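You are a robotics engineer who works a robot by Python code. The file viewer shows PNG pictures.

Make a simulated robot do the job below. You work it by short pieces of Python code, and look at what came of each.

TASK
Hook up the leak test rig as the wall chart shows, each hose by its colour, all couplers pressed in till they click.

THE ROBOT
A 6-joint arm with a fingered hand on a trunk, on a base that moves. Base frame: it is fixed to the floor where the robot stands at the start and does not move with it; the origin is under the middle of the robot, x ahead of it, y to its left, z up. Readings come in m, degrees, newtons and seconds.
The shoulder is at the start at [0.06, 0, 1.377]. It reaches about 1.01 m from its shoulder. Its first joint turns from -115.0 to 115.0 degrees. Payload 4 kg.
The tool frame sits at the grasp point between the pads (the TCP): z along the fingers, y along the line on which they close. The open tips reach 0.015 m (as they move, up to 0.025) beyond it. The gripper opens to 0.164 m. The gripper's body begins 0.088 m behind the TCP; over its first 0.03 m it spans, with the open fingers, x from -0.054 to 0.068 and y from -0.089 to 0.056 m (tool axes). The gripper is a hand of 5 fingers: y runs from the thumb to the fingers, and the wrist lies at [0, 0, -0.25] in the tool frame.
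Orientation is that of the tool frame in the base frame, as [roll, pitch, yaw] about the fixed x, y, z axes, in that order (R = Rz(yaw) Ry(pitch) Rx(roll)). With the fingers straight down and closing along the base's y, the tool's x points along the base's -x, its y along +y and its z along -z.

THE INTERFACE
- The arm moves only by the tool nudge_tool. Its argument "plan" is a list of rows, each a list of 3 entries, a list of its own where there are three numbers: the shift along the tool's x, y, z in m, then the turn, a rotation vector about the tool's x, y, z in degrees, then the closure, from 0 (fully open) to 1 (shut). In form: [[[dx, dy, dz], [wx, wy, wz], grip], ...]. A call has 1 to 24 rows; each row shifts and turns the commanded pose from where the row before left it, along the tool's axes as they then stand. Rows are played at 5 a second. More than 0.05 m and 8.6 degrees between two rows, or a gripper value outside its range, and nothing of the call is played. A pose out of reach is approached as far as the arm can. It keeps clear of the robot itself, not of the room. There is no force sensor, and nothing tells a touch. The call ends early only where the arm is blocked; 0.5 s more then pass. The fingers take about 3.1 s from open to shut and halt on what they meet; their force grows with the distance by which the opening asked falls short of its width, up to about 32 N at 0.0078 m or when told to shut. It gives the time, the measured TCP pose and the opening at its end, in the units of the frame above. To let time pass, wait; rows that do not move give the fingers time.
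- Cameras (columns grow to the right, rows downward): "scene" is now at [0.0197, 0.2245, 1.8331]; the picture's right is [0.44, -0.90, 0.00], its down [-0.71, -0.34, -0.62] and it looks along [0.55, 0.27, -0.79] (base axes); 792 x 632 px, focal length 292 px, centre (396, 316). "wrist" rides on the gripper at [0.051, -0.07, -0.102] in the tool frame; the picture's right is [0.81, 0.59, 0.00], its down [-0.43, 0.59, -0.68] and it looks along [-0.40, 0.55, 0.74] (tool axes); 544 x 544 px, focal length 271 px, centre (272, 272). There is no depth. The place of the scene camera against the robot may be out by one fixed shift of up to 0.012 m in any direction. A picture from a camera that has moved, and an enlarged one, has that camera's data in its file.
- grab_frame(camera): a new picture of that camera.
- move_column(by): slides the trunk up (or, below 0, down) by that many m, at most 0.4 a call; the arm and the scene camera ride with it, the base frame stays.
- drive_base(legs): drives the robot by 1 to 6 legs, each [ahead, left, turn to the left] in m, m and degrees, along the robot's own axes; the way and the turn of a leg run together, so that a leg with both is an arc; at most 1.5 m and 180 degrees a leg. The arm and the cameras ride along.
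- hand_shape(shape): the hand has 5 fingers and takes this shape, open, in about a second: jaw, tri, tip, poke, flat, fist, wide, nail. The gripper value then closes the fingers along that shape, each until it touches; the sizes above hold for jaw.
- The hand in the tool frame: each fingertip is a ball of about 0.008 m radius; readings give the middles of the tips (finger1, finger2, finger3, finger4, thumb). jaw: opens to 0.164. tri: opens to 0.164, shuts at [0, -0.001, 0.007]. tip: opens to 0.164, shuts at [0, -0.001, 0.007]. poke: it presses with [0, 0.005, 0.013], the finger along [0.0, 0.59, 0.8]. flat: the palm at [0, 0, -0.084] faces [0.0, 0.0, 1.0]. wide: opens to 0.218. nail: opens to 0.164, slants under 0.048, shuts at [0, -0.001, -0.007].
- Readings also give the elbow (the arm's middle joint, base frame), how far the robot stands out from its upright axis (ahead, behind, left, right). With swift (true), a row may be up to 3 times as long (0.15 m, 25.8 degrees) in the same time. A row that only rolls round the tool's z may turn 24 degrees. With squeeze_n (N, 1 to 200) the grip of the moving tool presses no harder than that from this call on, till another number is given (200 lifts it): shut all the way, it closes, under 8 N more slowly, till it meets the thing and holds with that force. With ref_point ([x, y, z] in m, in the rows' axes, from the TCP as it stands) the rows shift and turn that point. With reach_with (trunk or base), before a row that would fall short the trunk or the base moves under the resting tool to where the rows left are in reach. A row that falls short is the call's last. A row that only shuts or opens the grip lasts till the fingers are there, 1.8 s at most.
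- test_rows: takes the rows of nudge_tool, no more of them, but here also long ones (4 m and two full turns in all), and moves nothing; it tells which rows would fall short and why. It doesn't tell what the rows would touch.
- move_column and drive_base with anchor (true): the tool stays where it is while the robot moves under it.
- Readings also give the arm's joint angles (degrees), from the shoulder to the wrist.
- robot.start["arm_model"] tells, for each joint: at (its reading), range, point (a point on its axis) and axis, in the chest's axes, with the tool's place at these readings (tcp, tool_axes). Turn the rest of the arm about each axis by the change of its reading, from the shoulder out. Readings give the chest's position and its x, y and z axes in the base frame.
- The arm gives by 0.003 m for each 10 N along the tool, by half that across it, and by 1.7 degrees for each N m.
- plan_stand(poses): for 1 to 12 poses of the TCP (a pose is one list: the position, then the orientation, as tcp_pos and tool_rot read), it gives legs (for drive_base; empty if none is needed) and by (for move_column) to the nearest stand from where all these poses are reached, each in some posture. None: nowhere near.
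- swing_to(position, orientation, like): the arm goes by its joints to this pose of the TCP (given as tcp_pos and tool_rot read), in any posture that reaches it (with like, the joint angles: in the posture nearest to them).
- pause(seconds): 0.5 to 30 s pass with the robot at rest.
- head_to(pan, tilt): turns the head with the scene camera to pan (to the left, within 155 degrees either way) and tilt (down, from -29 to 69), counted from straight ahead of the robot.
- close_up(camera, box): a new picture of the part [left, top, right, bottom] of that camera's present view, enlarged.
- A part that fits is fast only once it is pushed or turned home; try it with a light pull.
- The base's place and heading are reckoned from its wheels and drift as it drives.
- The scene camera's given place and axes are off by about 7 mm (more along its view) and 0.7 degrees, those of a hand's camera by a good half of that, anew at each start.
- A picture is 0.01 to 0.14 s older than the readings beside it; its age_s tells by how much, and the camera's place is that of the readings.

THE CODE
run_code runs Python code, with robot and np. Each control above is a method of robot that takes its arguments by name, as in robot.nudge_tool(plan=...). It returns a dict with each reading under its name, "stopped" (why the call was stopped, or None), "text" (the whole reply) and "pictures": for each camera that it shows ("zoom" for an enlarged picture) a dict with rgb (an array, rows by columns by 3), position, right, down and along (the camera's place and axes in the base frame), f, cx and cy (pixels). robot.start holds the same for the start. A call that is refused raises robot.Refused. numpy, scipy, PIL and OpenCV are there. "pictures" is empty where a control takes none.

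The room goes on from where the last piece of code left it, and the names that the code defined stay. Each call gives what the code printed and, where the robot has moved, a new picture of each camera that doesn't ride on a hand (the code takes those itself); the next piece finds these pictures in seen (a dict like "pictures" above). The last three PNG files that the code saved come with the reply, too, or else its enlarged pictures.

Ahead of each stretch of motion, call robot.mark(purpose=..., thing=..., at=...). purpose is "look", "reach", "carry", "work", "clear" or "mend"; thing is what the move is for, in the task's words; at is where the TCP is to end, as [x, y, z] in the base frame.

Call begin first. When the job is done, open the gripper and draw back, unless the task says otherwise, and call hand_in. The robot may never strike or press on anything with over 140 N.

Request:
begin()

```text
The code runs in /workdir/runs/start0.
time_s: 0.0
tcp_pos: [0.3592, -0.1365, 1.2153]
tool_rot: [-179.9, 0.0, 180.0]
finger_gap: 0.1641
shape: jaw
fingertips: [[0.0856, -0.0281, 0.0076], [0.0535, 0.0736, 0.0077], [-0.0525, 0.0725, 0.0071], [-0.085, -0.0274, 0.0075], [-0.0003, -0.0901, 0.0065]]
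joint angles: [24.6, -3.0, 0.0, 139.2, 0.0, 43.8, -114.5]
elbow: [0.0788, -0.0068, 1.7303]
trunk travel left (down, up): [-0.905, 0.085]
robot x, y, heading: [0.0012, 0.0009, 0.0]
stands out: [0.456, 0.308, 0.308, 0.308]
chest position: [0.0006, 0.0011, 1.3754]
chest axes: [[1.0, 0.0, -0.0005], [0.0, 1.0, -0.0005], [0.0005, 0.0005, 1.0]]
head pan, tilt: [25.8, 51.9]
at 0 s; pictures: scene
```

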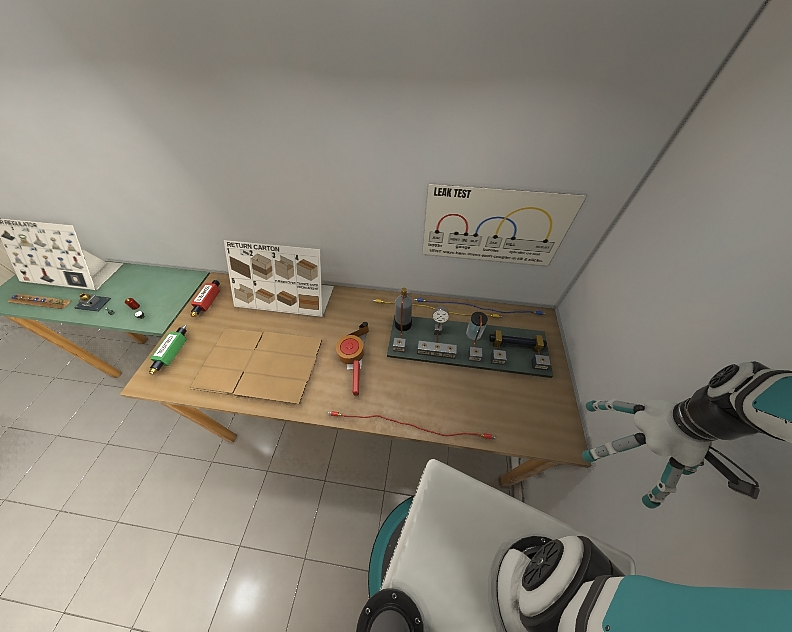

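```python
import json
print({k:v for k,v in robot.start.items() if k not in('pictures','text')})
p=robot.start['pictures']['scene']
print({k:v for k,v in p.items() if k!='rgb'})
from PIL import Image
def save(p,name): Image.fromarray(np.asarray(p['rgb']).astype(np.uint8)).save(name)
r=robot.close_up(camera='scene',box=[415,170,595,280]); z1=r['pictures']['zoom']; save(z1,'chart.png'); print(r['text'])
r=robot.close_up(camera='scene',box=[365,275,565,395]); z2=r['pictures']['zoom']; save(z2,'rig.png')
r=robot.close_up(camera='scene',box=[315,385,515,465]); z3=r['pictures']['zoom']; save(z3,'red.png')
print(z1['rgb'].shape,{k:v for k,v in z1.items() if k!='rgb'})
```

```text
{'stopped': None, 'time_s': 0.0, 'tcp_pos': [0.3592, -0.1365, 1.2153], 'tool_rot': [-179.9, 0.0, 180.0], 'finger_gap': 0.1641, 'shape': 'jaw', 'fingertips': [[0.0856, -0.0281, 0.0076], [0.0535, 0.0736, 0.0077], [-0.0525, 0.0725, 0.0071], [-0.085, -0.0274, 0.0075], [-0.0003, -0.0901, 0.0065]], 'joint angles': [24.6, -3.0, 0.0, 139.2, 0.0, 43.8, -114.5], 'elbow': [0.0788, -0.0068, 1.7303], 'trunk travel left (down, up)': [-0.905, 0.085], 'robot x, y, heading': [0.0012, 0.0009, 0.0], 'stands out': [0.456, 0.308, 0.308, 0.308], 'chest position': [0.0006, 0.0011, 1.3754], 'chest axes': [[1.0, 0.0, -0.0005], [0.0, 1.0, -0.0005], [0.0005, 0.0005, 1.0]], 'head pan, tilt': [25.8, 51.9], 'arm_model': {'at': [24.56, -2.97, 0.0, 139.16, -0.03, 43.81, -114.53], 'range': [[-112.0, 112.0], [-18.0, 155.0], [0.0, 0.0], [2.0, 147.0], [-164.0, 164.0], [-81.0, 81.0], [-172.0, 172.0]], 'point': [[0.0594, -0.0006, -0.0996], [0.0594, -0.0007, 0.0004], [0.0543, 0.0015, 0.106], [0.078, -0.0095, 0.3547], [0.185, -0.0583, 0.2883], [0.3582, -0.1373, 0.09], [0.3582, -0.1373, 0.02]], 'axis': [[0.0005, 0.0005, -1.0], [0.4157, 0.9095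, 0.0007], [0.0, 0.0, 0.0], [0.4157, 0.9095, 0.0007], [0.63, -0.2874, -0.7214], [0.4153, 0.9097, 0.0002], [0.0004, 0.0001, -1.0]], 'slides': [False, False, False, False, False, False, False], 'tcp': [0.3583, -0.1373, -0.16], 'tool_axes': [[-1.0, 0.0002, -0.0004], [0.0002, 1.0, 0.0001], [0.0004, 0.0001, -1.0]]}}
{'position': array([0.0197, 0.2245, 1.8331]), 'right': array([ 4.352e-01, -9.003e-01,  3.000e-04]), 'down': array([-0.7093, -0.343 , -0.6159]), 'along': array([ 0.5546,  0.2678, -0.7878]), 'f': 291.7, 'cx': 396.0, 'cy': 316.0, 'age_s': 0.048}
4.40 times; it has an f, cx and cy of its own
(632, 792, 3) {'position': array([0.0197, 0.2245, 1.8331]), 'right': array([ 4.352e-01, -9.003e-01,  3.000e-04]), 'down': array([-0.7093, -0.343 , -0.6159]), 'along': array([ 0.5546,  0.2678, -0.7878]), 'f': 1283.3, 'cx': -83.6, 'cy': 716.4, 'age_s': 0.048}
at 0 s; pictures: chart.png, rig.png, red.png
```

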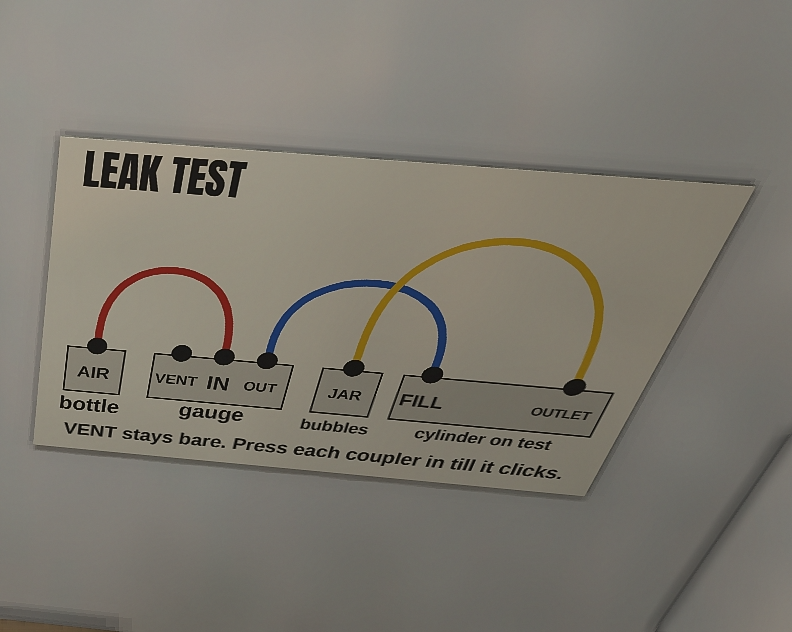

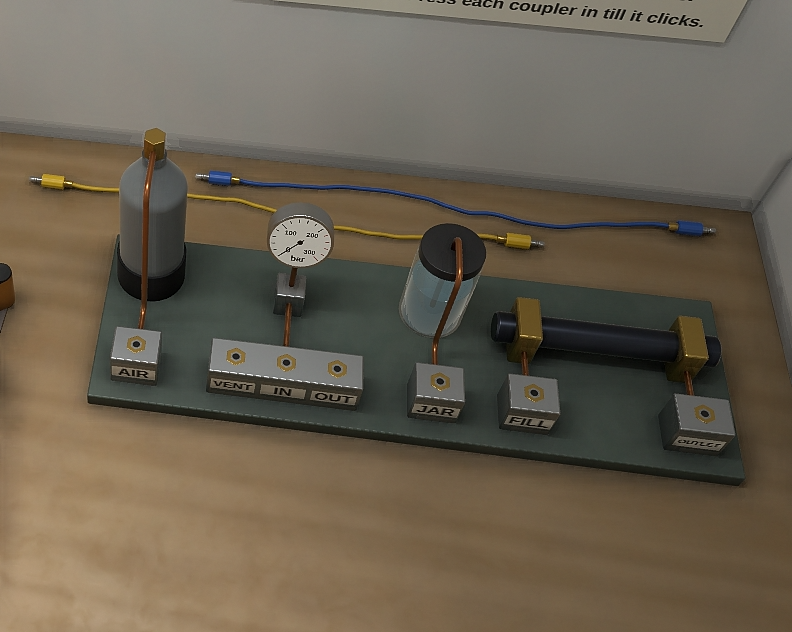

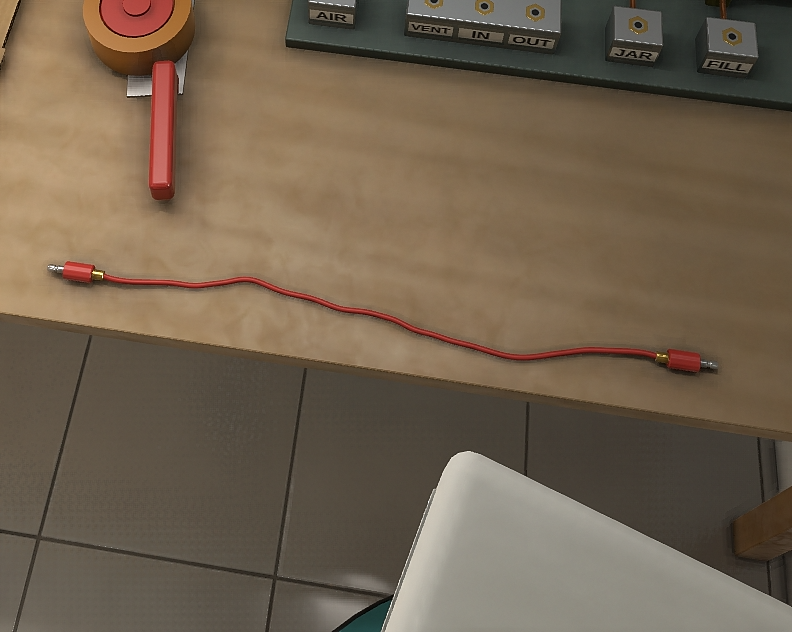

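```python
import pickle
def cam(p): return {k:(np.array(v) if k!='rgb' else v) for k,v in p.items()}
def ray(p,u,v):
    d=np.array(p['along'])+np.array(p['right'])*(u-p['cx'])/p['f']+np.array(p['down'])*(v-p['cy'])/p['f']
    return d/np.linalg.norm(d)
def onz(p,u,v,z):
    d=ray(p,u,v); o=np.array(p['position']); return o+d*(z-o[2])/d[2]
def proj(p,X):
    d=np.array(X)-np.array(p['position']); z=d@np.array(p['along'])
    return np.array([p['cx']+p['f']*(d@np.array(p['right']))/z,p['cy']+p['f']*(d@np.array(p['down']))/z])
def tri(obs):
    A=np.zeros((3,3));b=np.zeros(3)
    for p,u,v in obs:
        d=ray(p,u,v);M=np.eye(3)-np.outer(d,d);A+=M;b+=M@np.array(p['position'])
    X=np.linalg.solve(A,b)
    return X,[np.round(proj(p,X)-[u,v],1) for p,u,v in obs]
S0=robot.start['pictures']['scene']
w0=robot.grab_frame(camera='wrist')['pictures']['wrist']; save(w0,'w0.png')
print({k:v for k,v in w0.items() if k!='rgb'})
r=robot.close_up(camera='scene',box=[385,320,485,380]); z4=r['pictures']['zoom']; save(z4,'a.png')
r=robot.close_up(camera='scene',box=[450,405,530,465]); z5=r['pictures']['zoom']; save(z5,'b.png')
for zt in (0.7,0.75,0.8,0.9):
    print(zt,[np.round(onz(S0,u,v,zt),3) for u,v in [(121,394),(589,464),(556,307),(210,273)]])
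```

```text
{'position': array([ 0.3086, -0.207 ,  1.3177]), 'right': array([-8.086e-01,  5.884e-01,  2.000e-04]), 'down': array([0.4337, 0.5958, 0.6759]), 'along': array([ 0.3975,  0.5467, -0.7369]), 'f': 270.8, 'cx': 272.0, 'cy': 272.0, 'age_s': 0.024}
0.7 [array([-0.034,  1.443,  0.7  ]), array([ 0.517, -0.292,  0.7  ]), array([ 1.221, -0.093,  0.7  ]), array([0.64 , 1.675, 0.7  ])]
0.75 [array([-0.032,  1.39 ,  0.75 ]), array([ 0.495, -0.27 ,  0.75 ]), array([ 1.168, -0.079,  0.75 ]), array([0.613, 1.611, 0.75 ])]
0.8 [array([-0.029,  1.336,  0.8  ]), array([ 0.473, -0.247,  0.8  ]), array([ 1.115, -0.065,  0.8  ]), array([0.585, 1.547, 0.8  ])]
0.9 [array([-0.025,  1.228,  0.9  ]), array([ 0.429, -0.201,  0.9  ]), array([ 1.009, -0.037,  0.9  ]), array([0.53 , 1.419, 0.9  ])]
at 0 s; pictures: w0.png, a.png, b.png
```

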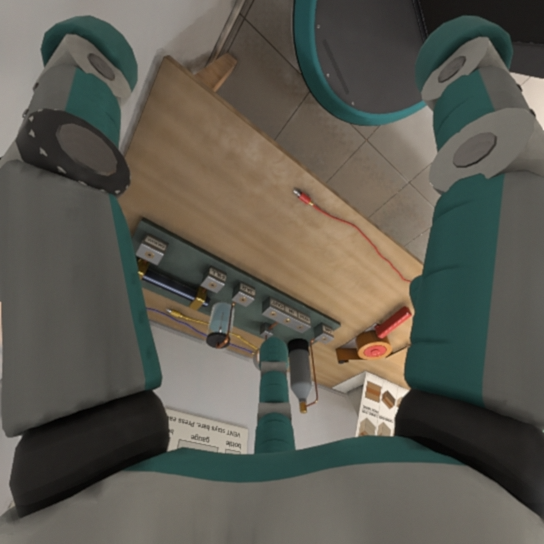

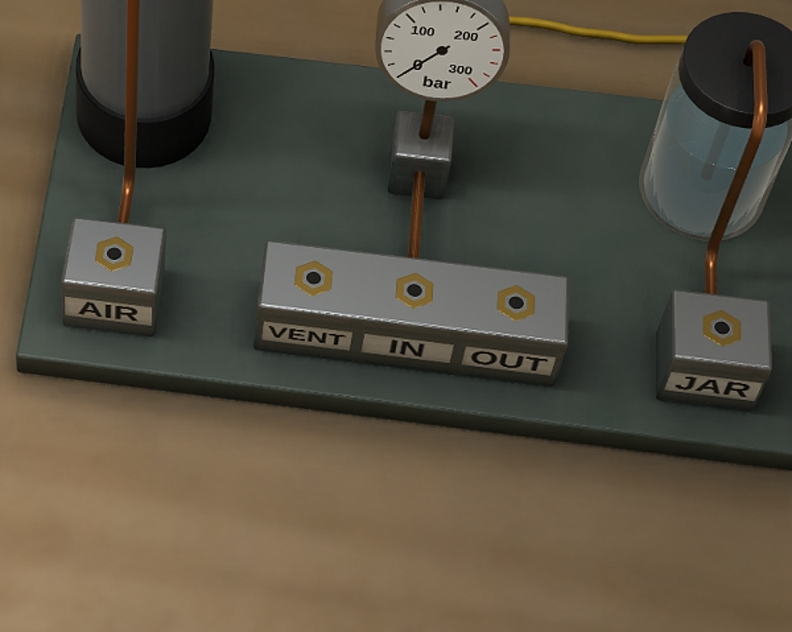

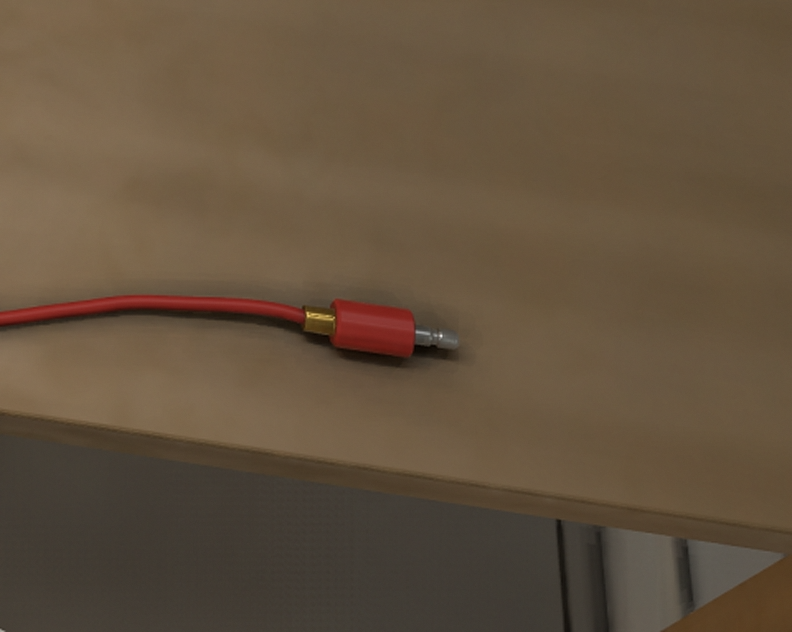

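```python
wz1=robot.close_up(camera='wrist',box=[130,215,250,335])['pictures']['zoom']; save(wz1,'a.png')
wz2=robot.close_up(camera='wrist',box=[230,260,350,380])['pictures']['zoom']; save(wz2,'b.png')
wz3=robot.close_up(camera='wrist',box=[260,150,350,240])['pictures']['zoom']; save(wz3,'c.png')
print(wz1['rgb'].shape)
```

```text
(544, 544, 3)
at 0 s; pictures: a.png, b.png, c.png
```

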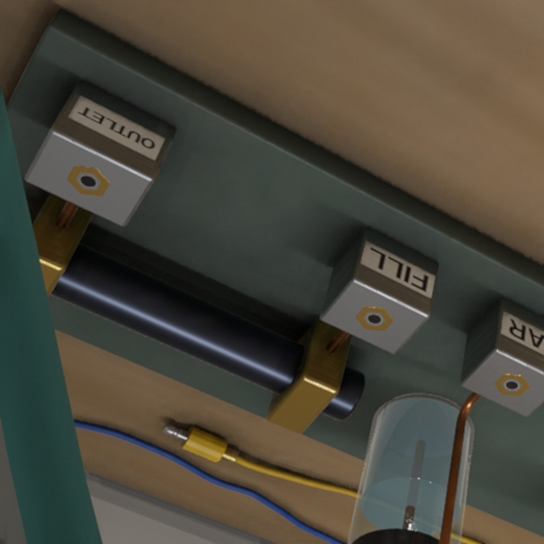

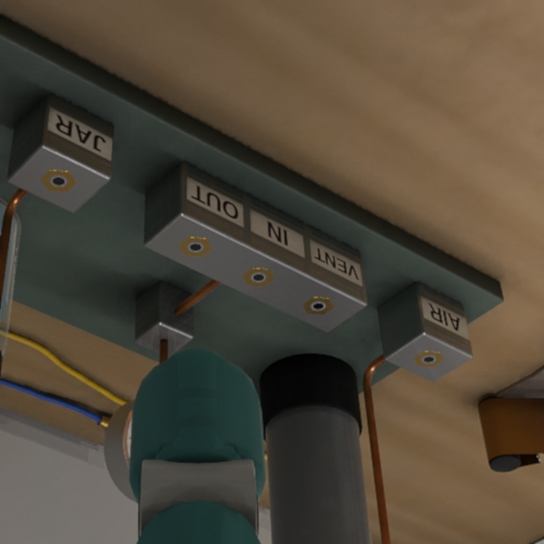

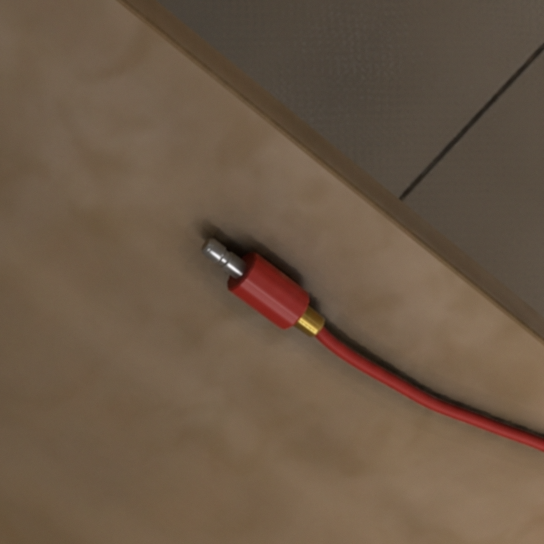

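```python
P={}
obs={'AIR':[(z4,114,254),(wz2,429,359)],'VENT':[(z4,313.5,277.5),(wz2,318.5,305.5)],'IN':[(z4,414,290),(wz2,258.5,276.5)],'OUT':[(z4,515.5,302),(wz2,195.5,246.5)],
'JAR':[(z4,721,328),(wz2,58.5,180.5),(wz1,512,384)],'FILL':[(z2,534,393.5),(wz1,374,319)],'OUTLET':[(z2,704.5,414),(wz1,88,181)],
'redtip':[(z5,458,341),(wz3,206,245)],'redbrass':[(z5,305,319),(wz3,321,329)],'corner':[(S0,589,464),(w0,166,55)],
'ytip':[(z2,543,244),(wz1,166,430)],'board':[(z2,742,478),(wz1,59,14)],'boardL':[(z4,17,358),(wz2,502,298)]}
for k,o in obs.items():
    X,e=tri(o);P[k]=X;print(k,np.round(X,4),e)
```

```text
AIR [0.6119 0.4955 0.824 ] [array([-0.9,  2.2]), array([-1.1,  1.3])]
VENT [0.6431 0.3971 0.8233] [array([-1.6,  3.8]), array([-2.1,  2.3])]
IN [0.6589 0.3481 0.8223] [array([-1.8,  4.1]), array([-2.4,  2.5])]
OUT [0.6748 0.2989 0.8218] [array([-2.1,  4.5]), array([-2.7,  2.9])]
JAR [0.7057 0.2002 0.8193] [array([-3.4,  6.6]), array([-2.1,  1.9]), array([-2.3,  2.4])]
FILL [0.7352 0.1106 0.8186] [array([-1.3,  2.3]), array([-3.5,  3.1])]
OUTLET [ 0.7907 -0.0494  0.8115] [array([-1.9,  2.5]), array([-5.1,  3.5])]
redtip [0.4299 0.036  0.7722] [array([-0.6, 14.5]), array([-7.9, 11.3])]
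redbrass [0.4128 0.0869 0.7754] [array([-0.8, 13.9]), array([-7.6, 10.4])]
corner [ 0.4832 -0.2739  0.7493] [array([1. , 4.1]), array([-2.3,  8.2])]
ytip [0.9851 0.1426 0.7579] [array([-1.2,  1.5]), array([-2.7,  2. ])]
board [ 0.7718 -0.111   0.7497] [array([-3.8,  6.2]), array([-11.6,   8.6])]
boardL [0.5603 0.5268 0.775 ] [array([-0.6,  1.8]), array([-0.8,  1. ])]
at 0 s; pictures: none, as the robot has not moved
```

```python
h=robot.close_up(camera='scene',box=[570,350,790,525])['pictures']['zoom']; save(h,'a.png')
z6=robot.close_up(camera='scene',box=[360,270,460,340])['pictures']['zoom']; save(z6,'b.png')
z7=robot.close_up(camera='scene',box=[470,280,580,360])['pictures']['zoom']; save(z7,'c.png')
print([m for m in dir(robot) if not m.startswith('_')])
```

```text
['Refused', 'start']
at 0 s; pictures: a.png, b.png, c.png
```

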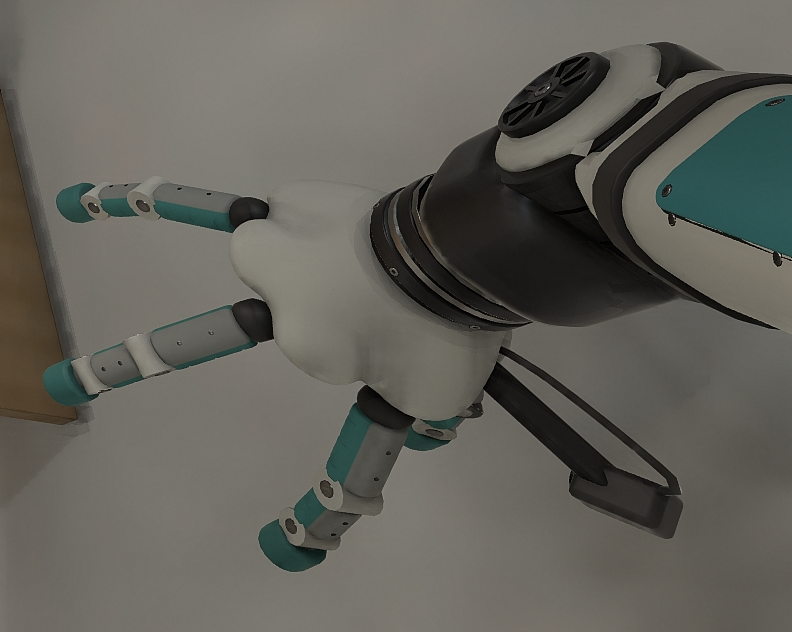

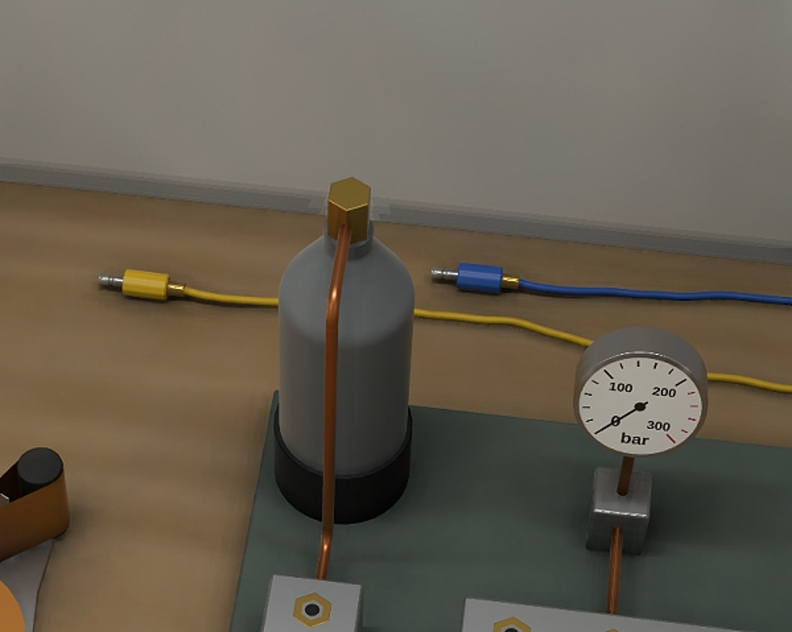

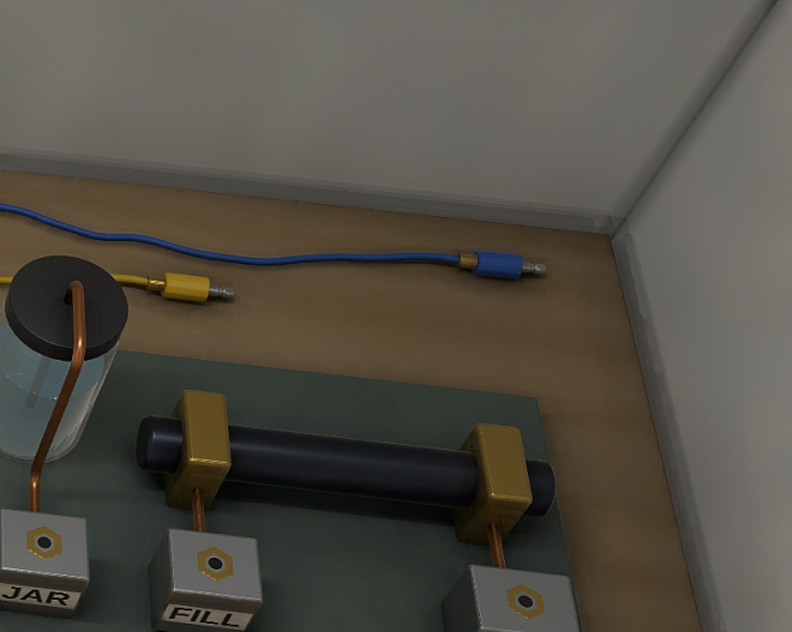

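```python
zt=0.755
yaw=np.radians(17.8)
eD=np.array([np.cos(yaw),np.sin(yaw),0]); eL=np.array([-np.sin(yaw),np.cos(yaw),0])
def T(X): return np.round([X@eD,X@eL,X[2]],4)
pts={'Ytip_L':(z6,99,281),'Ybr_L':(z6,186,291),'Btip_L':(z6,431,273),'Bbr_L':(z6,519,284),'Ytip_R':(z7,235,294),'Ybr_R':(z7,147,284),'Btip_R':(z7,546,269),'Bbr_R':(z7,459,261),
'Rtip_R':(z5,458,341),'Rbr_R':(z5,305,319),'Rtip_L':(z3,48,268),'Rbr_L':(z3,105,276)}
for k,(p,u,v) in pts.items():
    X=onz(p,u,v,zt+0.01); print(k,np.round(X,3),T(X))
for k,(p,u,v) in {'cornerFR':(S0,589,464),'cornerBR':(z7,610,236),'cornerFL':(S0,121,394),'back':(z6,0,182),'handle':(z3,160,199),'front':(z3,0,312)}.items():
    X=onz(p,u,v,zt); print(k,np.round(X,3),T(X))
for k,(p,u,v) in {'bFL':(z2,88,396),'bFR':(z2,742,478),'bBR':(z2,712,302),'bBL':(z2,118,235)}.items():
    X=onz(p,u,v,zt+0.018); print(k,np.round(X,3),T(X))
for k in ['AIR','VENT','IN','OUT','JAR','FILL','OUTLET']:
    p,u,v=obs[k][0]; print(k,T(onz(p,u,v,0.82)),T(P[k]))
for k,o in {'bottletop':[(z6,349,189),(w0,303,411)],'jartop':[(z7,70,295),(w0,218,342)]}.items():
    X,e=tri(o);print(k,T(X),e)
```

```text
Ytip_L [0.807 0.731 0.765] [0.9924 0.4496 0.765 ]
Ybr_L [0.823 0.68  0.765] [0.9919 0.3955 0.765 ]
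Btip_L [0.902 0.551 0.765] [1.0272 0.249  0.765 ]
Bbr_L [0.917 0.499 0.765] [1.0258 0.1948 0.765 ]
Ytip_R [0.982 0.14  0.765] [ 0.9777 -0.1669  0.765 ]
Ybr_R [0.965 0.193 0.765] [ 0.9782 -0.1112  0.765 ]
Btip_R [ 1.091 -0.037  0.765] [ 1.0269 -0.3689  0.765 ]
Bbr_R [1.073 0.015 0.765] [ 1.0259 -0.3139  0.765 ]
Rtip_R [0.438 0.036 0.765] [ 0.4276 -0.0998  0.765 ]
Rbr_R [0.421 0.087 0.765] [ 0.4277 -0.0464  0.765 ]
Rtip_L [0.252 0.619 0.765] [0.4296 0.5122 0.765 ]
Rbr_L [0.269 0.567 0.765] [0.4297 0.4577 0.765 ]
cornerFR [ 0.493 -0.267  0.755] [ 0.3874 -0.4052  0.755 ]
cornerBR [ 1.148 -0.074  0.755] [ 1.0707 -0.4213  0.755 ]
cornerFL [-0.032  1.384  0.755] [0.393  1.3276 0.755 ]
back [0.861 0.834 0.755] [1.0746 0.5304 0.755 ]
handle [0.359 0.563 0.755] [0.5139 0.4259 0.755 ]
front [0.201 0.639 0.755] [0.3871 0.5472 0.755 ]
bFL [0.563 0.528 0.773] [0.6973 0.3301 0.773 ]
bFR [ 0.765 -0.106  0.773] [ 0.6954 -0.335   0.773 ]
bBR [ 0.975 -0.046  0.773] [ 0.9139 -0.3422  0.773 ]
bBL [0.771 0.594 0.773] [0.9159 0.3295 0.773 ]
AIR [0.7381 0.2847 0.82  ] [0.7341 0.2847 0.824 ]
VENT [0.7382 0.1808 0.82  ] [0.7337 0.1816 0.8233]
IN [0.7378 0.129  0.82  ] [0.7338 0.13   0.8223]
OUT [0.7379 0.0771 0.82  ] [0.7338 0.0784 0.8218]
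JAR [ 0.7369 -0.0267  0.82  ] [ 0.7332 -0.0251  0.8193]
FILL [ 0.7359 -0.1205  0.82  ] [ 0.7339 -0.1195  0.8186]
OUTLET [ 0.7355 -0.287   0.82  ] [ 0.7378 -0.2888  0.8115]
bottletop [0.8649 0.2857 1.0033] [array([-1.3,  2.3]), array([-0.3,  0.3])]
jartop [ 0.853  -0.0271  0.8932] [array([-3.6,  5.1]), array([-1. ,  0.9])]
at 0 s; pictures: none, as the robot has not moved
```

```python
from scipy.spatial.transform import Rotation as Ro, Slerp
from scipy.optimize import least_squares
AM=robot.start['arm_model']
q_at=np.array(AM['at']); JP=np.array(AM['point']); JA=np.array(AM['axis']); JR=np.array(AM['range'])
IDX=[0,1,3,4,5,6]
def fk(q,chest=np.array([0.0006,0.0011,1.3754]),CR=np.eye(3),full=False):
    R=np.eye(3);t=np.zeros(3);pts=[]
    for i in IDX:
        a=JA[i]/np.linalg.norm(JA[i]); Ri=Ro.from_rotvec(a*np.radians(q[i]-q_at[i])).as_matrix()
        pts.append(chest+CR@(R@JP[i]+t))
        t=t+R@(JP[i]-Ri@JP[i]); R=R@Ri
    p=chest+CR@(R@np.array(AM['tcp'])+t); Rt=CR@R@np.array(AM['tool_axes']).T
    return (p,Rt,pts) if full else (p,Rt)
def ik(p,R,q0,chest,CR=np.eye(3)):
    def f(x):
        q=np.zeros(7);q[IDX]=x;pp,RR=fk(q,chest,CR)
        return np.r_[(pp-p)*1000,np.degrees(Ro.from_matrix(RR@R.T).as_rotvec())*4,(x-np.array(q0)[IDX])*0.002]
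    x0=np.clip(np.array(q0,float)[IDX],JR[IDX,0]+.01,JR[IDX,1]-.01)
    s=least_squares(f,x0,bounds=(JR[IDX,0],JR[IDX,1]))
    q=np.zeros(7);q[IDX]=s.x
    return q,np.linalg.norm(s.fun[:6])
eZ=np.array([0,0,1.])
def W(D,L,z): return D*eD+L*eL+z*eZ
def frame(y,z):
    z=np.array(z,float);z/=np.linalg.norm(z);y=np.array(y,float);y=y-z*(y@z);y/=np.linalg.norm(y);return np.c_[np.cross(y,z),y,z]
def insR(az,th):
    h=np.cos(np.radians(az))*eD+np.sin(np.radians(az))*eL
    return frame(-eZ,np.sin(np.radians(th))*h-np.cos(np.radians(th))*eZ)
for zc in (1.0,1.075,1.15):
    ch=np.array([0,0,zc]); print('chest',zc)
    for nm,p,R,q0 in [('pickR',W(.428,-.053,.78),frame(-eL,-eZ),[0,30,0,100,0,30,90]),('pickL',W(.43,.465,.78),frame(eL,-eZ),[-60,30,0,100,0,30,-90]),
        ('IN',W(.73,.129,.855),insR(12,90),[-20,30,0,100,0,-60,0]),('IN80',W(.73,.129,.855),insR(12,80),[-20,30,0,100,0,-60,0]),('AIR',W(.73,.285,.855),insR(20,90),[-20,30,0,100,0,-60,0]),('OUTLET',W(.73,-.288,.855),insR(-15,90),[0,30,0,100,0,-60,0])]:
        q,e=ik(p,R,q0,ch);print(nm,np.round(q),round(e,2))
wb=robot.close_up(camera='wrist',box=[270,0,544,200])['pictures']['zoom']; save(wb,'a.png')
for u,v in [(432,460),(383,570),(632,557)]:
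    print([np.round(onz(S0,u,v,z),3) for z in (1.2,1.25,1.3)])
```

```text
chest 1.0
pickR [-13.  12.   0. 133.  -0.  35.  85.] 0.0
pickL [-70.  42.   0.  85.   0.  54. -38.] 0.0
IN [ -28.   44.    0.  117.   -6.  -71. -172.] 28.59
IN80 [ -28.   38.    0.  118.   -8.  -56. -172.] 23.78
AIR [ -41.   48.    0.  108.   -2.  -65. -172.] 35.5
OUTLET [   9.   47.    0.  110.  -14.  -67. -172.] 12.05
chest 1.075
pickR [-13.  23.   0. 133.  -0.  24.  85.] 0.0
pickL [-70.  49.   0.  85.   0.  47. -38.] 0.0
IN [ -28.   56.    0.  112.   -4.  -77. -172.] 30.51
IN80 [ -28.   49.    0.  114.   -6.  -63. -172.] 26.84
AIR [ -42.   59.    0.  103.   -0.  -71. -172.] 35.9
OUTLET [   9.   58.    0.  104.  -14.  -72. -172.] 16.91
chest 1.15
pickR [-13.  36.   0. 130.  -0.  14.  85.] 0.0
pickL [-70.  57.   0.  82.   0.  41. -38.] 0.0
IN [ -29.   67.    0.  104.   -3.  -81. -172.] 31.42
IN80 [ -28.   61.    0.  108.   -5.  -68. -172.] 28.83
AIR [ -42.   70.    0.   95.    1.  -74. -172.] 35.85
OUTLET [   9.   69.    0.   96.  -14.  -76. -172.] 20.18
[array([0.169, 0.217, 1.2  ]), array([0.158, 0.218, 1.25 ]), array([0.146, 0.218, 1.3  ])]
[array([-0.02 ,  0.229,  1.2  ]), array([-0.017,  0.229,  1.25 ]), array([-0.013,  0.228,  1.3  ])]
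[array([ 0.176, -0.139,  1.2  ]), array([ 0.164, -0.11 ,  1.25 ]), array([ 0.152, -0.081,  1.3  ])]
at 0 s; pictures: a.png
```

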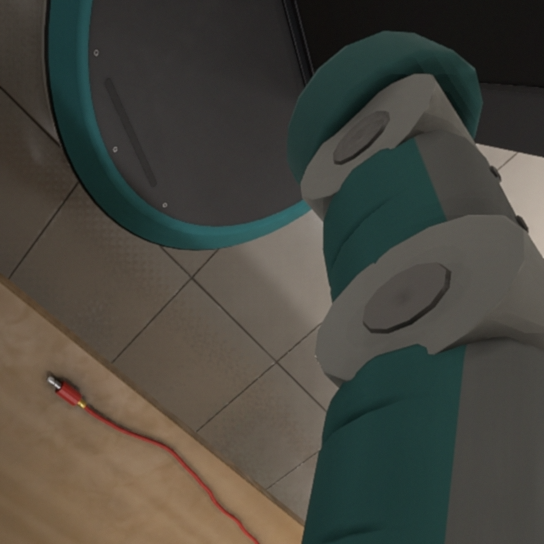

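```python
# keep sharp pictures of this stand for later triangulation
A_={}
for nm,b in {'r1':[380,310,480,390],'r2':[460,320,560,400],'rl':[305,385,385,445],'rr':[450,405,530,465]}.items():
    A_[nm]=robot.close_up(camera='scene',box=b)['pictures']['zoom']
robot.mark(purpose='reach',thing='red hose coupler',at=[0.359,-0.137,0.87])
r=robot.move_column(by=-0.345); print(r['text']); last=r
```

```text
time_s: 4.8
tcp_pos: [0.3597, -0.1358, 0.8712]
tool_rot: [-179.9, 0.0, 180.0]
finger_gap: 0.1641
shape: jaw
fingertips: [[0.0856, -0.0281, 0.0076], [0.0535, 0.0736, 0.0077], [-0.0525, 0.0725, 0.0071], [-0.085, -0.0274, 0.0075], [-0.0003, -0.0901, 0.0065]]
joint angles: [24.5, -3.0, 0.0, 139.1, -0.1, 44.0, -114.5]
elbow: [0.0764, -0.0104, 1.3866]
trunk travel left (down, up): [-0.56, 0.43]
robot x, y, heading: [0.0012, 0.0009, 0.0]
stands out: [0.456, 0.308, 0.308, 0.308]
chest position: [0.0012, 0.0007, 1.0311]
chest axes: [[1.0, 0.0, -0.0004], [0.0, 1.0, -0.0005], [0.0004, 0.0005, 1.0]]
head pan, tilt: [25.8, 51.9]
at 5 s; pictures: scene, 016_zoom.png, 017_zoom.png, 018_zoom.png
```

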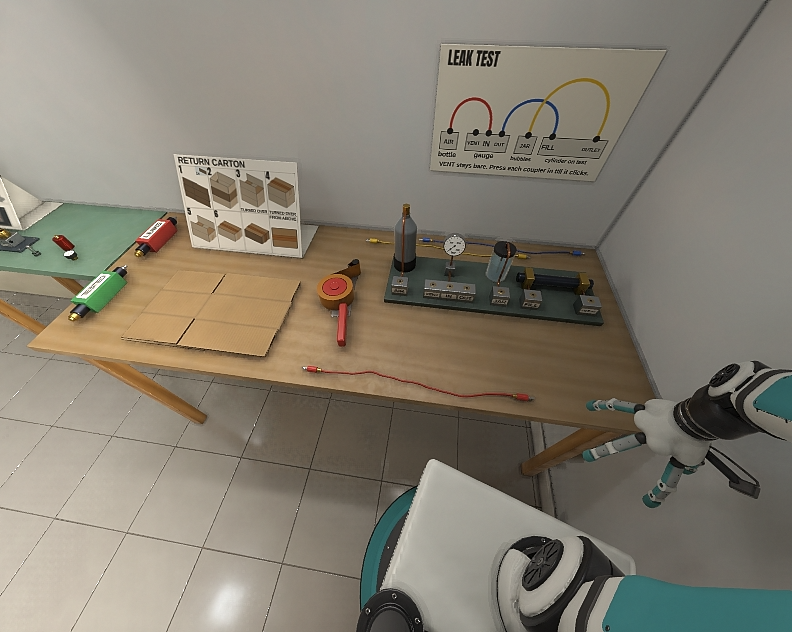

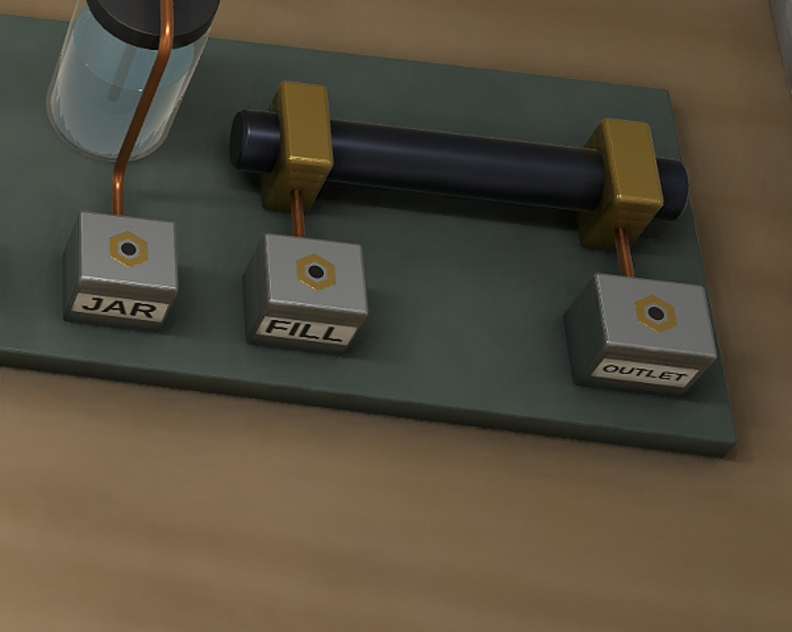

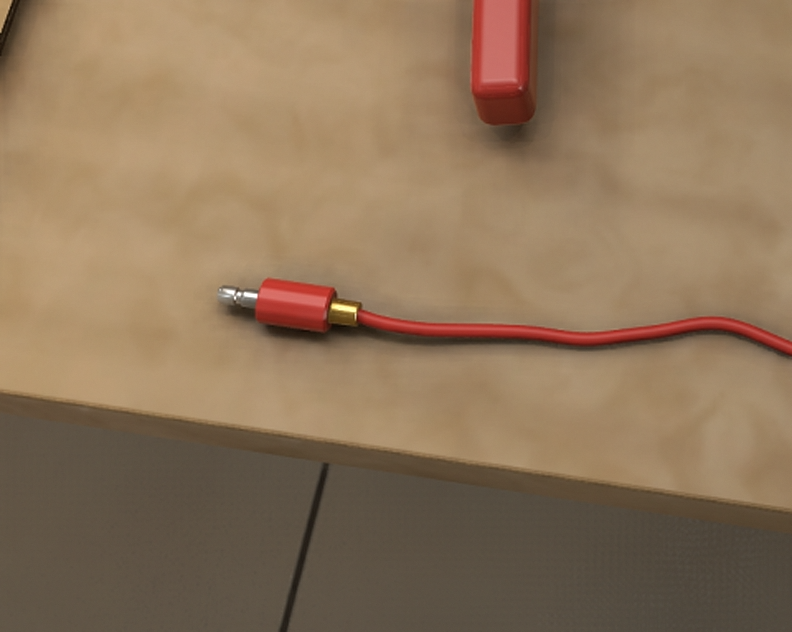

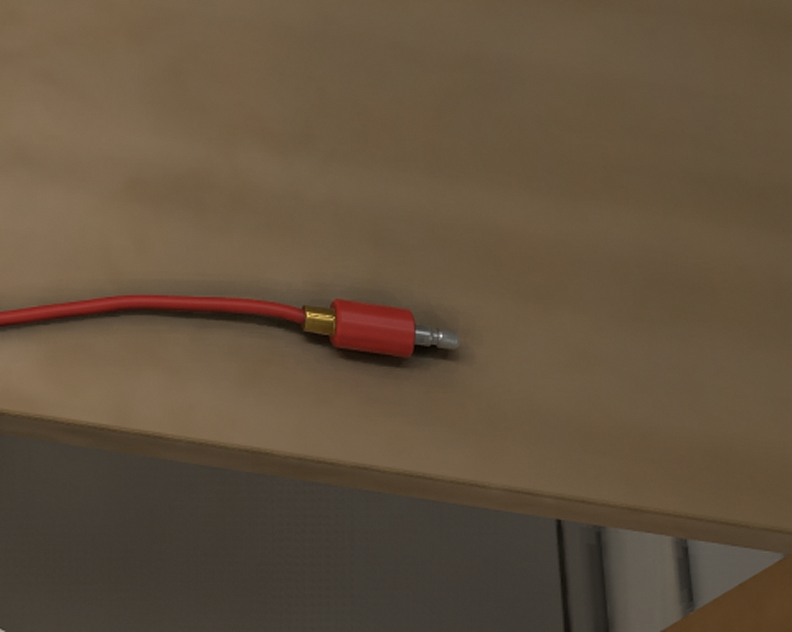

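```python
S1=seen['scene']
def zoom(c,box,name=None):
    p=robot.close_up(camera=c,box=[float(b) for b in box])['pictures']['zoom']
    if name: save(p,name)
    return p
B1=zoom('scene',[380,240,490,328],'a.png'); B2=zoom('scene',[485,240,615,344],'b.png'); B3=zoom('scene',[480,365,560,429])
w1=robot.grab_frame(camera='wrist')['pictures']['wrist']; save(w1,'c.png')
```

```text
at 5 s; pictures: a.png, b.png, c.png
```

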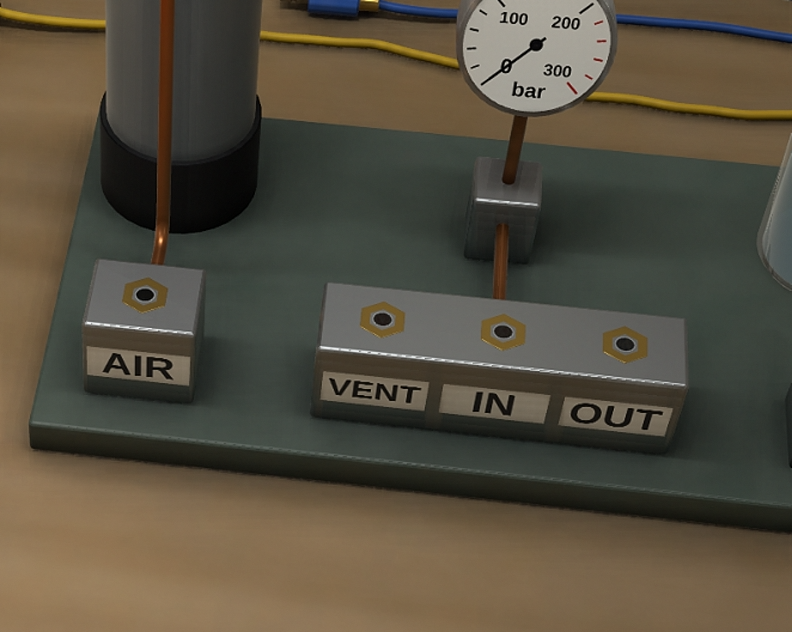

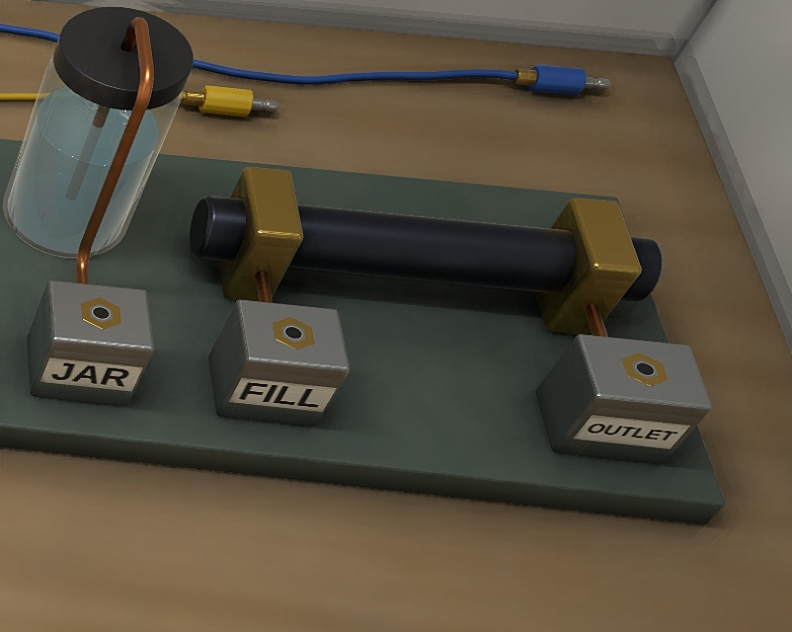

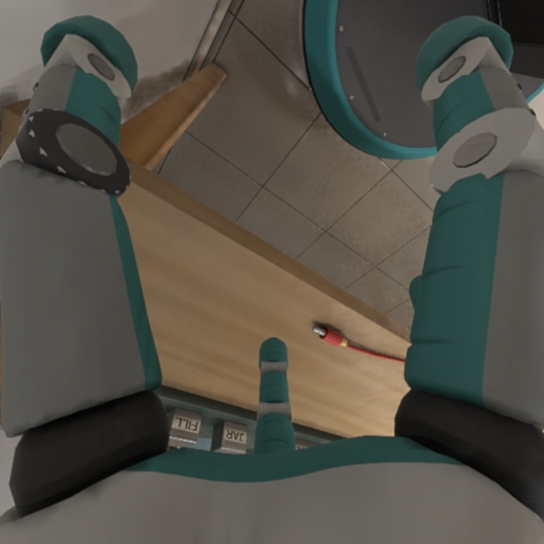

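```python
wz4=zoom('wrist',[285,290,375,380],'a.png'); save(B3,'b.png')
B4=zoom('scene',[285,340,365,404],'c.png')
```

```text
at 5 s; pictures: a.png, b.png, c.png
```

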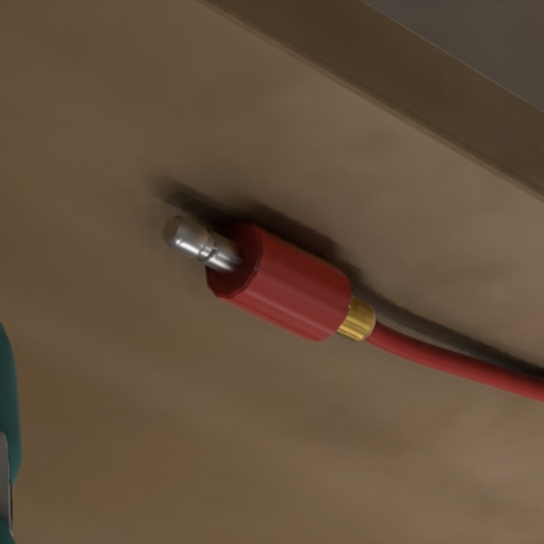

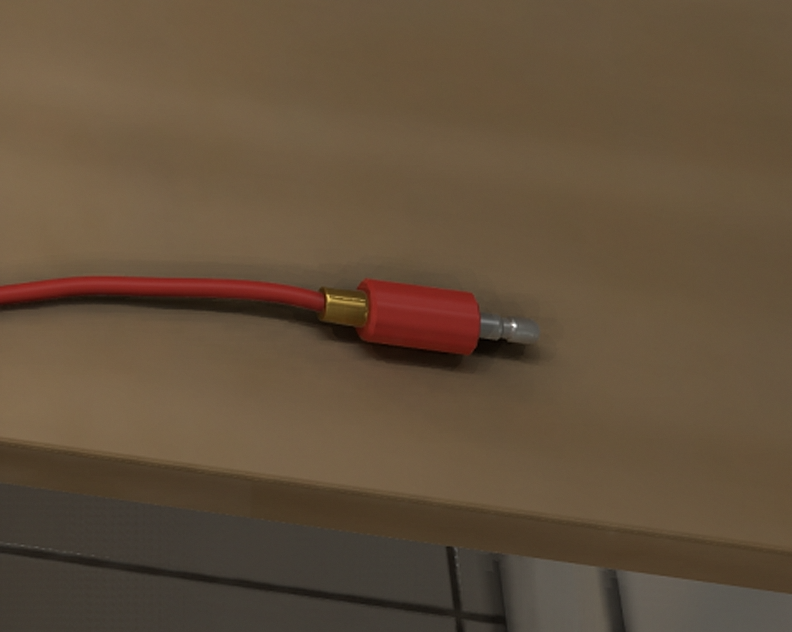

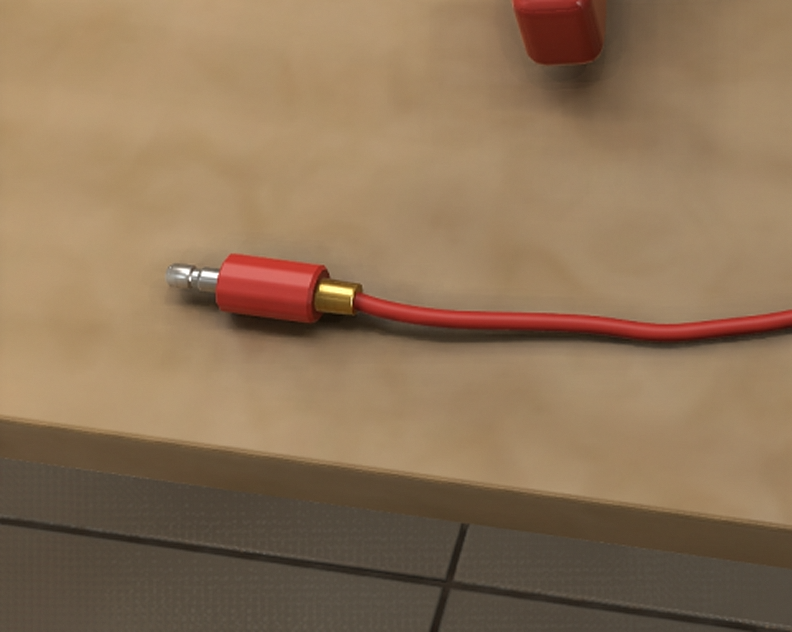

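```python
import cv2
def hole(p,u,v,rad=12):
    g=np.asarray(p['rgb']).astype(float).mean(2)
    u0,v0=int(round(u)),int(round(v)); sub=g[v0-rad:v0+rad+1,u0-rad:u0+rad+1]
    lo=g[v0-1:v0+2,u0-1:u0+2].mean(); hi=np.percentile(sub,75)
    m=(sub<(lo+hi)/2).astype(np.uint8); n,lab=cv2.connectedComponents(m,connectivity=4); k=lab[rad,rad]
    mm=cv2.dilate((lab==k).astype(np.uint8),np.ones((3,3)))
    w=np.clip((hi-sub)/(hi-lo),0,1)*mm; ys,xs=np.mgrid[-rad:rad+1,-rad:rad+1]
    return (u0+(w*xs).sum()/w.sum()+.5, v0+(w*ys).sum()/w.sum()+.5)
OB=[]  # (name, camtype, pic, u, v, sigma_px)
H={'AIR':[('s',z4,114,254),('w',wz2,429,359),('s',B1,145,295)],'VENT':[('s',z4,313.5,277.5),('w',wz2,318.5,305.5),('s',B1,382,319)],'IN':[('s',z4,414,290),('w',wz2,258.5,276.5),('s',B1,503,331)],
'OUT':[('s',z4,515.5,302),('w',wz2,195.5,246.5),('s',B1,625,344)],'JAR':[('s',z4,721,328),('w',wz2,58.5,180.5),('w',wz1,512,384),('s',B2,101,313),('s',A_['r2'],128,249)],
'FILL':[('s',A_['r2'],316,272),('w',wz1,374,319),('s',B2,293,333)],'OUTLET':[('s',A_['r2'],656,314),('w',wz1,88,181),('s',B2,645,369)]}
for k,l in H.items():
    for c,p,u,v in l:
        uu,vv=hole(p,u,v); OB.append((k,c,p,uu,vv,0.5))
        if abs(uu-u)>1.5 or abs(vv-v)>1.5: print(k,u,v,uu,vv)
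for k,l in {'RtipR':[('s',z5,457,341),('w',wz3,206.5,245.5),('s',B3,537,332),('w',wz4,172,230)],'RbrR':[('s',z5,305,318.5),('w',wz3,320,328),('s',B3,324,304),('w',wz4,366,324)],
 'RtipL':[('s',A_['rl'],219,293),('s',B4,168,275)],'RbrL':[('s',A_['rl'],359,314),('s',B4,358,299)],'BtipR':[('s',z7,546,269),('s',B2,608,87)],'YtipR':[('s',z7,234,294),('s',B2,276,107),('w',wz1,166,430)]}.items():
    for c,p,u,v in l: OB.append((k,c,p,u,v,1.5))
def corr(p,x):
    Rc=np.c_[p['right'],p['down'],p['along']]
    U,_,Vt=np.linalg.svd(Rc);Rc=U@Vt
    R2=Rc@Ro.from_rotvec(x[:3]).as_matrix(); q=dict(p); q['position']=np.array(p['position'])+Rc@x[3:6]
    q['right'],q['down'],q['along']=R2.T
    return q
CAL={'s':np.zeros(6),'w':np.zeros(6)}
def C(p):
    return corr(p,CAL['w' if np.asarray(p['rgb']).shape[1]==544 else 's'])
PORTS=['AIR','VENT','IN','OUT','JAR','FILL','OUTLET']
def bundle(OB,extra=None,verbose=True):
    names=sorted({o[0] for o in OB}); X0=[]
    for n in names: X0.append(tri([(C(o[2]),o[3],o[4]) for o in OB if o[0]==n])[0])
    def f(x):
        cs={'s':x[:6],'w':x[6:12]};X=dict(zip(names,x[12:].reshape(-1,3)));r=[]
        for n,c,p,u,v,s in OB:
            sg=np.hypot(s,p['f']*0.0006)
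            r+=list((proj(corr(p,cs[c]),X[n])-[u,v])/sg)
        r+=list(x[:3]/0.008)+list(x[3:6]/0.008)+list(x[6:9]/0.005)+list(x[9:12]/0.003)
        zp=np.array([X[k][2] for k in PORTS]); r+=list((zp-zp.mean())/0.0002)
        zc=np.array([X[k][2] for k in names if 'tip' in k or 'br' in k]); r+=list((zc-zc.mean())/0.0005)
        if extra: r+=list(extra(cs,X))
        return np.array(r)
    s=least_squares(f,np.r_[CAL['s'],CAL['w'],np.ravel(X0)],x_scale=0.001)
    cov=np.linalg.inv(s.jac.T@s.jac); sd=np.sqrt(np.diag(cov))
    CAL['s']=s.x[:6];CAL['w']=s.x[6:12];X=dict(zip(names,s.x[12:].reshape(-1,3)))
    if verbose:
        print('cost',round(2*s.cost,1),'n',len(s.fun)-len(s.x))
        for c,i in (('s',0),('w',6)): print(c,np.round(np.degrees(s.x[i:i+3]),2),np.round(s.x[i+3:i+6]*1000,1),'sd',np.round(np.degrees(sd[i:i+3]),2),np.round(sd[i+3:i+6]*1000,1))
        for i,n in enumerate(names): print(n,T(X[n]),np.round(sd[12+3*i:15+3*i]*1000,1))
    return X,s
PX,sol=bundle(OB)
print(np.round(sol.fun[:2*len(OB)].reshape(-1,2),1).tolist())
```

```text
cost 16.1 n 54
s [-0.69  0.19  0.61] [10.8 -1.9  6.9] sd [0.07 0.16 0.19] [3.3 3.3 3.2]
w [-0.14  0.25 -0.15] [ 1.7  0.4 -0.4] sd [0.11 0.17 0.18] [2.8 2.8 2.8]
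AIR [0.7103 0.2676 0.8455] [4.  3.5 3. ]
BtipR [ 0.9749 -0.3608  0.7928] [3.9 4.4 2.9]
FILL [ 0.7037 -0.1226  0.8455] [3.3 3.5 3. ]
IN [0.7078 0.1175 0.8455] [3.6 3.5 3. ]
JAR [ 0.7053 -0.0326  0.8455] [3.4 3.5 3. ]
OUT [0.707  0.0675 0.8455] [3.5 3.5 3. ]
OUTLET [ 0.701  -0.2826  0.8455] [3.2 3.5 3. ]
RbrL [0.4152 0.4392 0.7928] [4.1 3.5 2.9]
RbrR [ 0.4076 -0.0483  0.7931] [3.  3.1 2.9]
RtipL [0.4159 0.4913 0.7928] [4.3 3.5 2.9]
RtipR [ 0.4075 -0.1003  0.7927] [3.  3.1 2.9]
VENT [0.7086 0.1676 0.8455] [3.7 3.5 3. ]
YtipR [ 0.9319 -0.1664  0.7929] [3.7 4.1 2.9]
[[0.1, -0.3], [0.3, -0.1], [0.1, -0.0], [0.0, -0.1], [0.1, 0.0], [0.1, 0.0], [0.0, -0.1], [0.1, 0.0], [0.1, 0.1], [-0.0, -0.1], [0.1, 0.0], [0.1, 0.1], [0.0, 0.0], [-0.0, 0.1], [-0.0, 0.1], [-0.1, 0.2], [0.1, -0.1], [0.1, 0.0], [-0.1, 0.1], [-0.2, 0.2], [0.3, 0.2], [-0.3, 0.2], [-0.5, 0.4], [0.6, -0.3], [0.3, 0.1], [0.2, -0.3], [0.3, -0.1], [-0.2, 0.3], [0.0, 0.1], [-0.3, 0.2], [-0.4, -0.2], [-0.1, 0.5], [0.1, -0.4], [0.2, 0.2], [-0.1, -0.1], [-0.6, 0.9], [0.5, -1.0], [-0.9, -0.0], [0.5, -0.4], [-0.1, -0.6]]
at 5 s; pictures: none, as the robot has not moved
```

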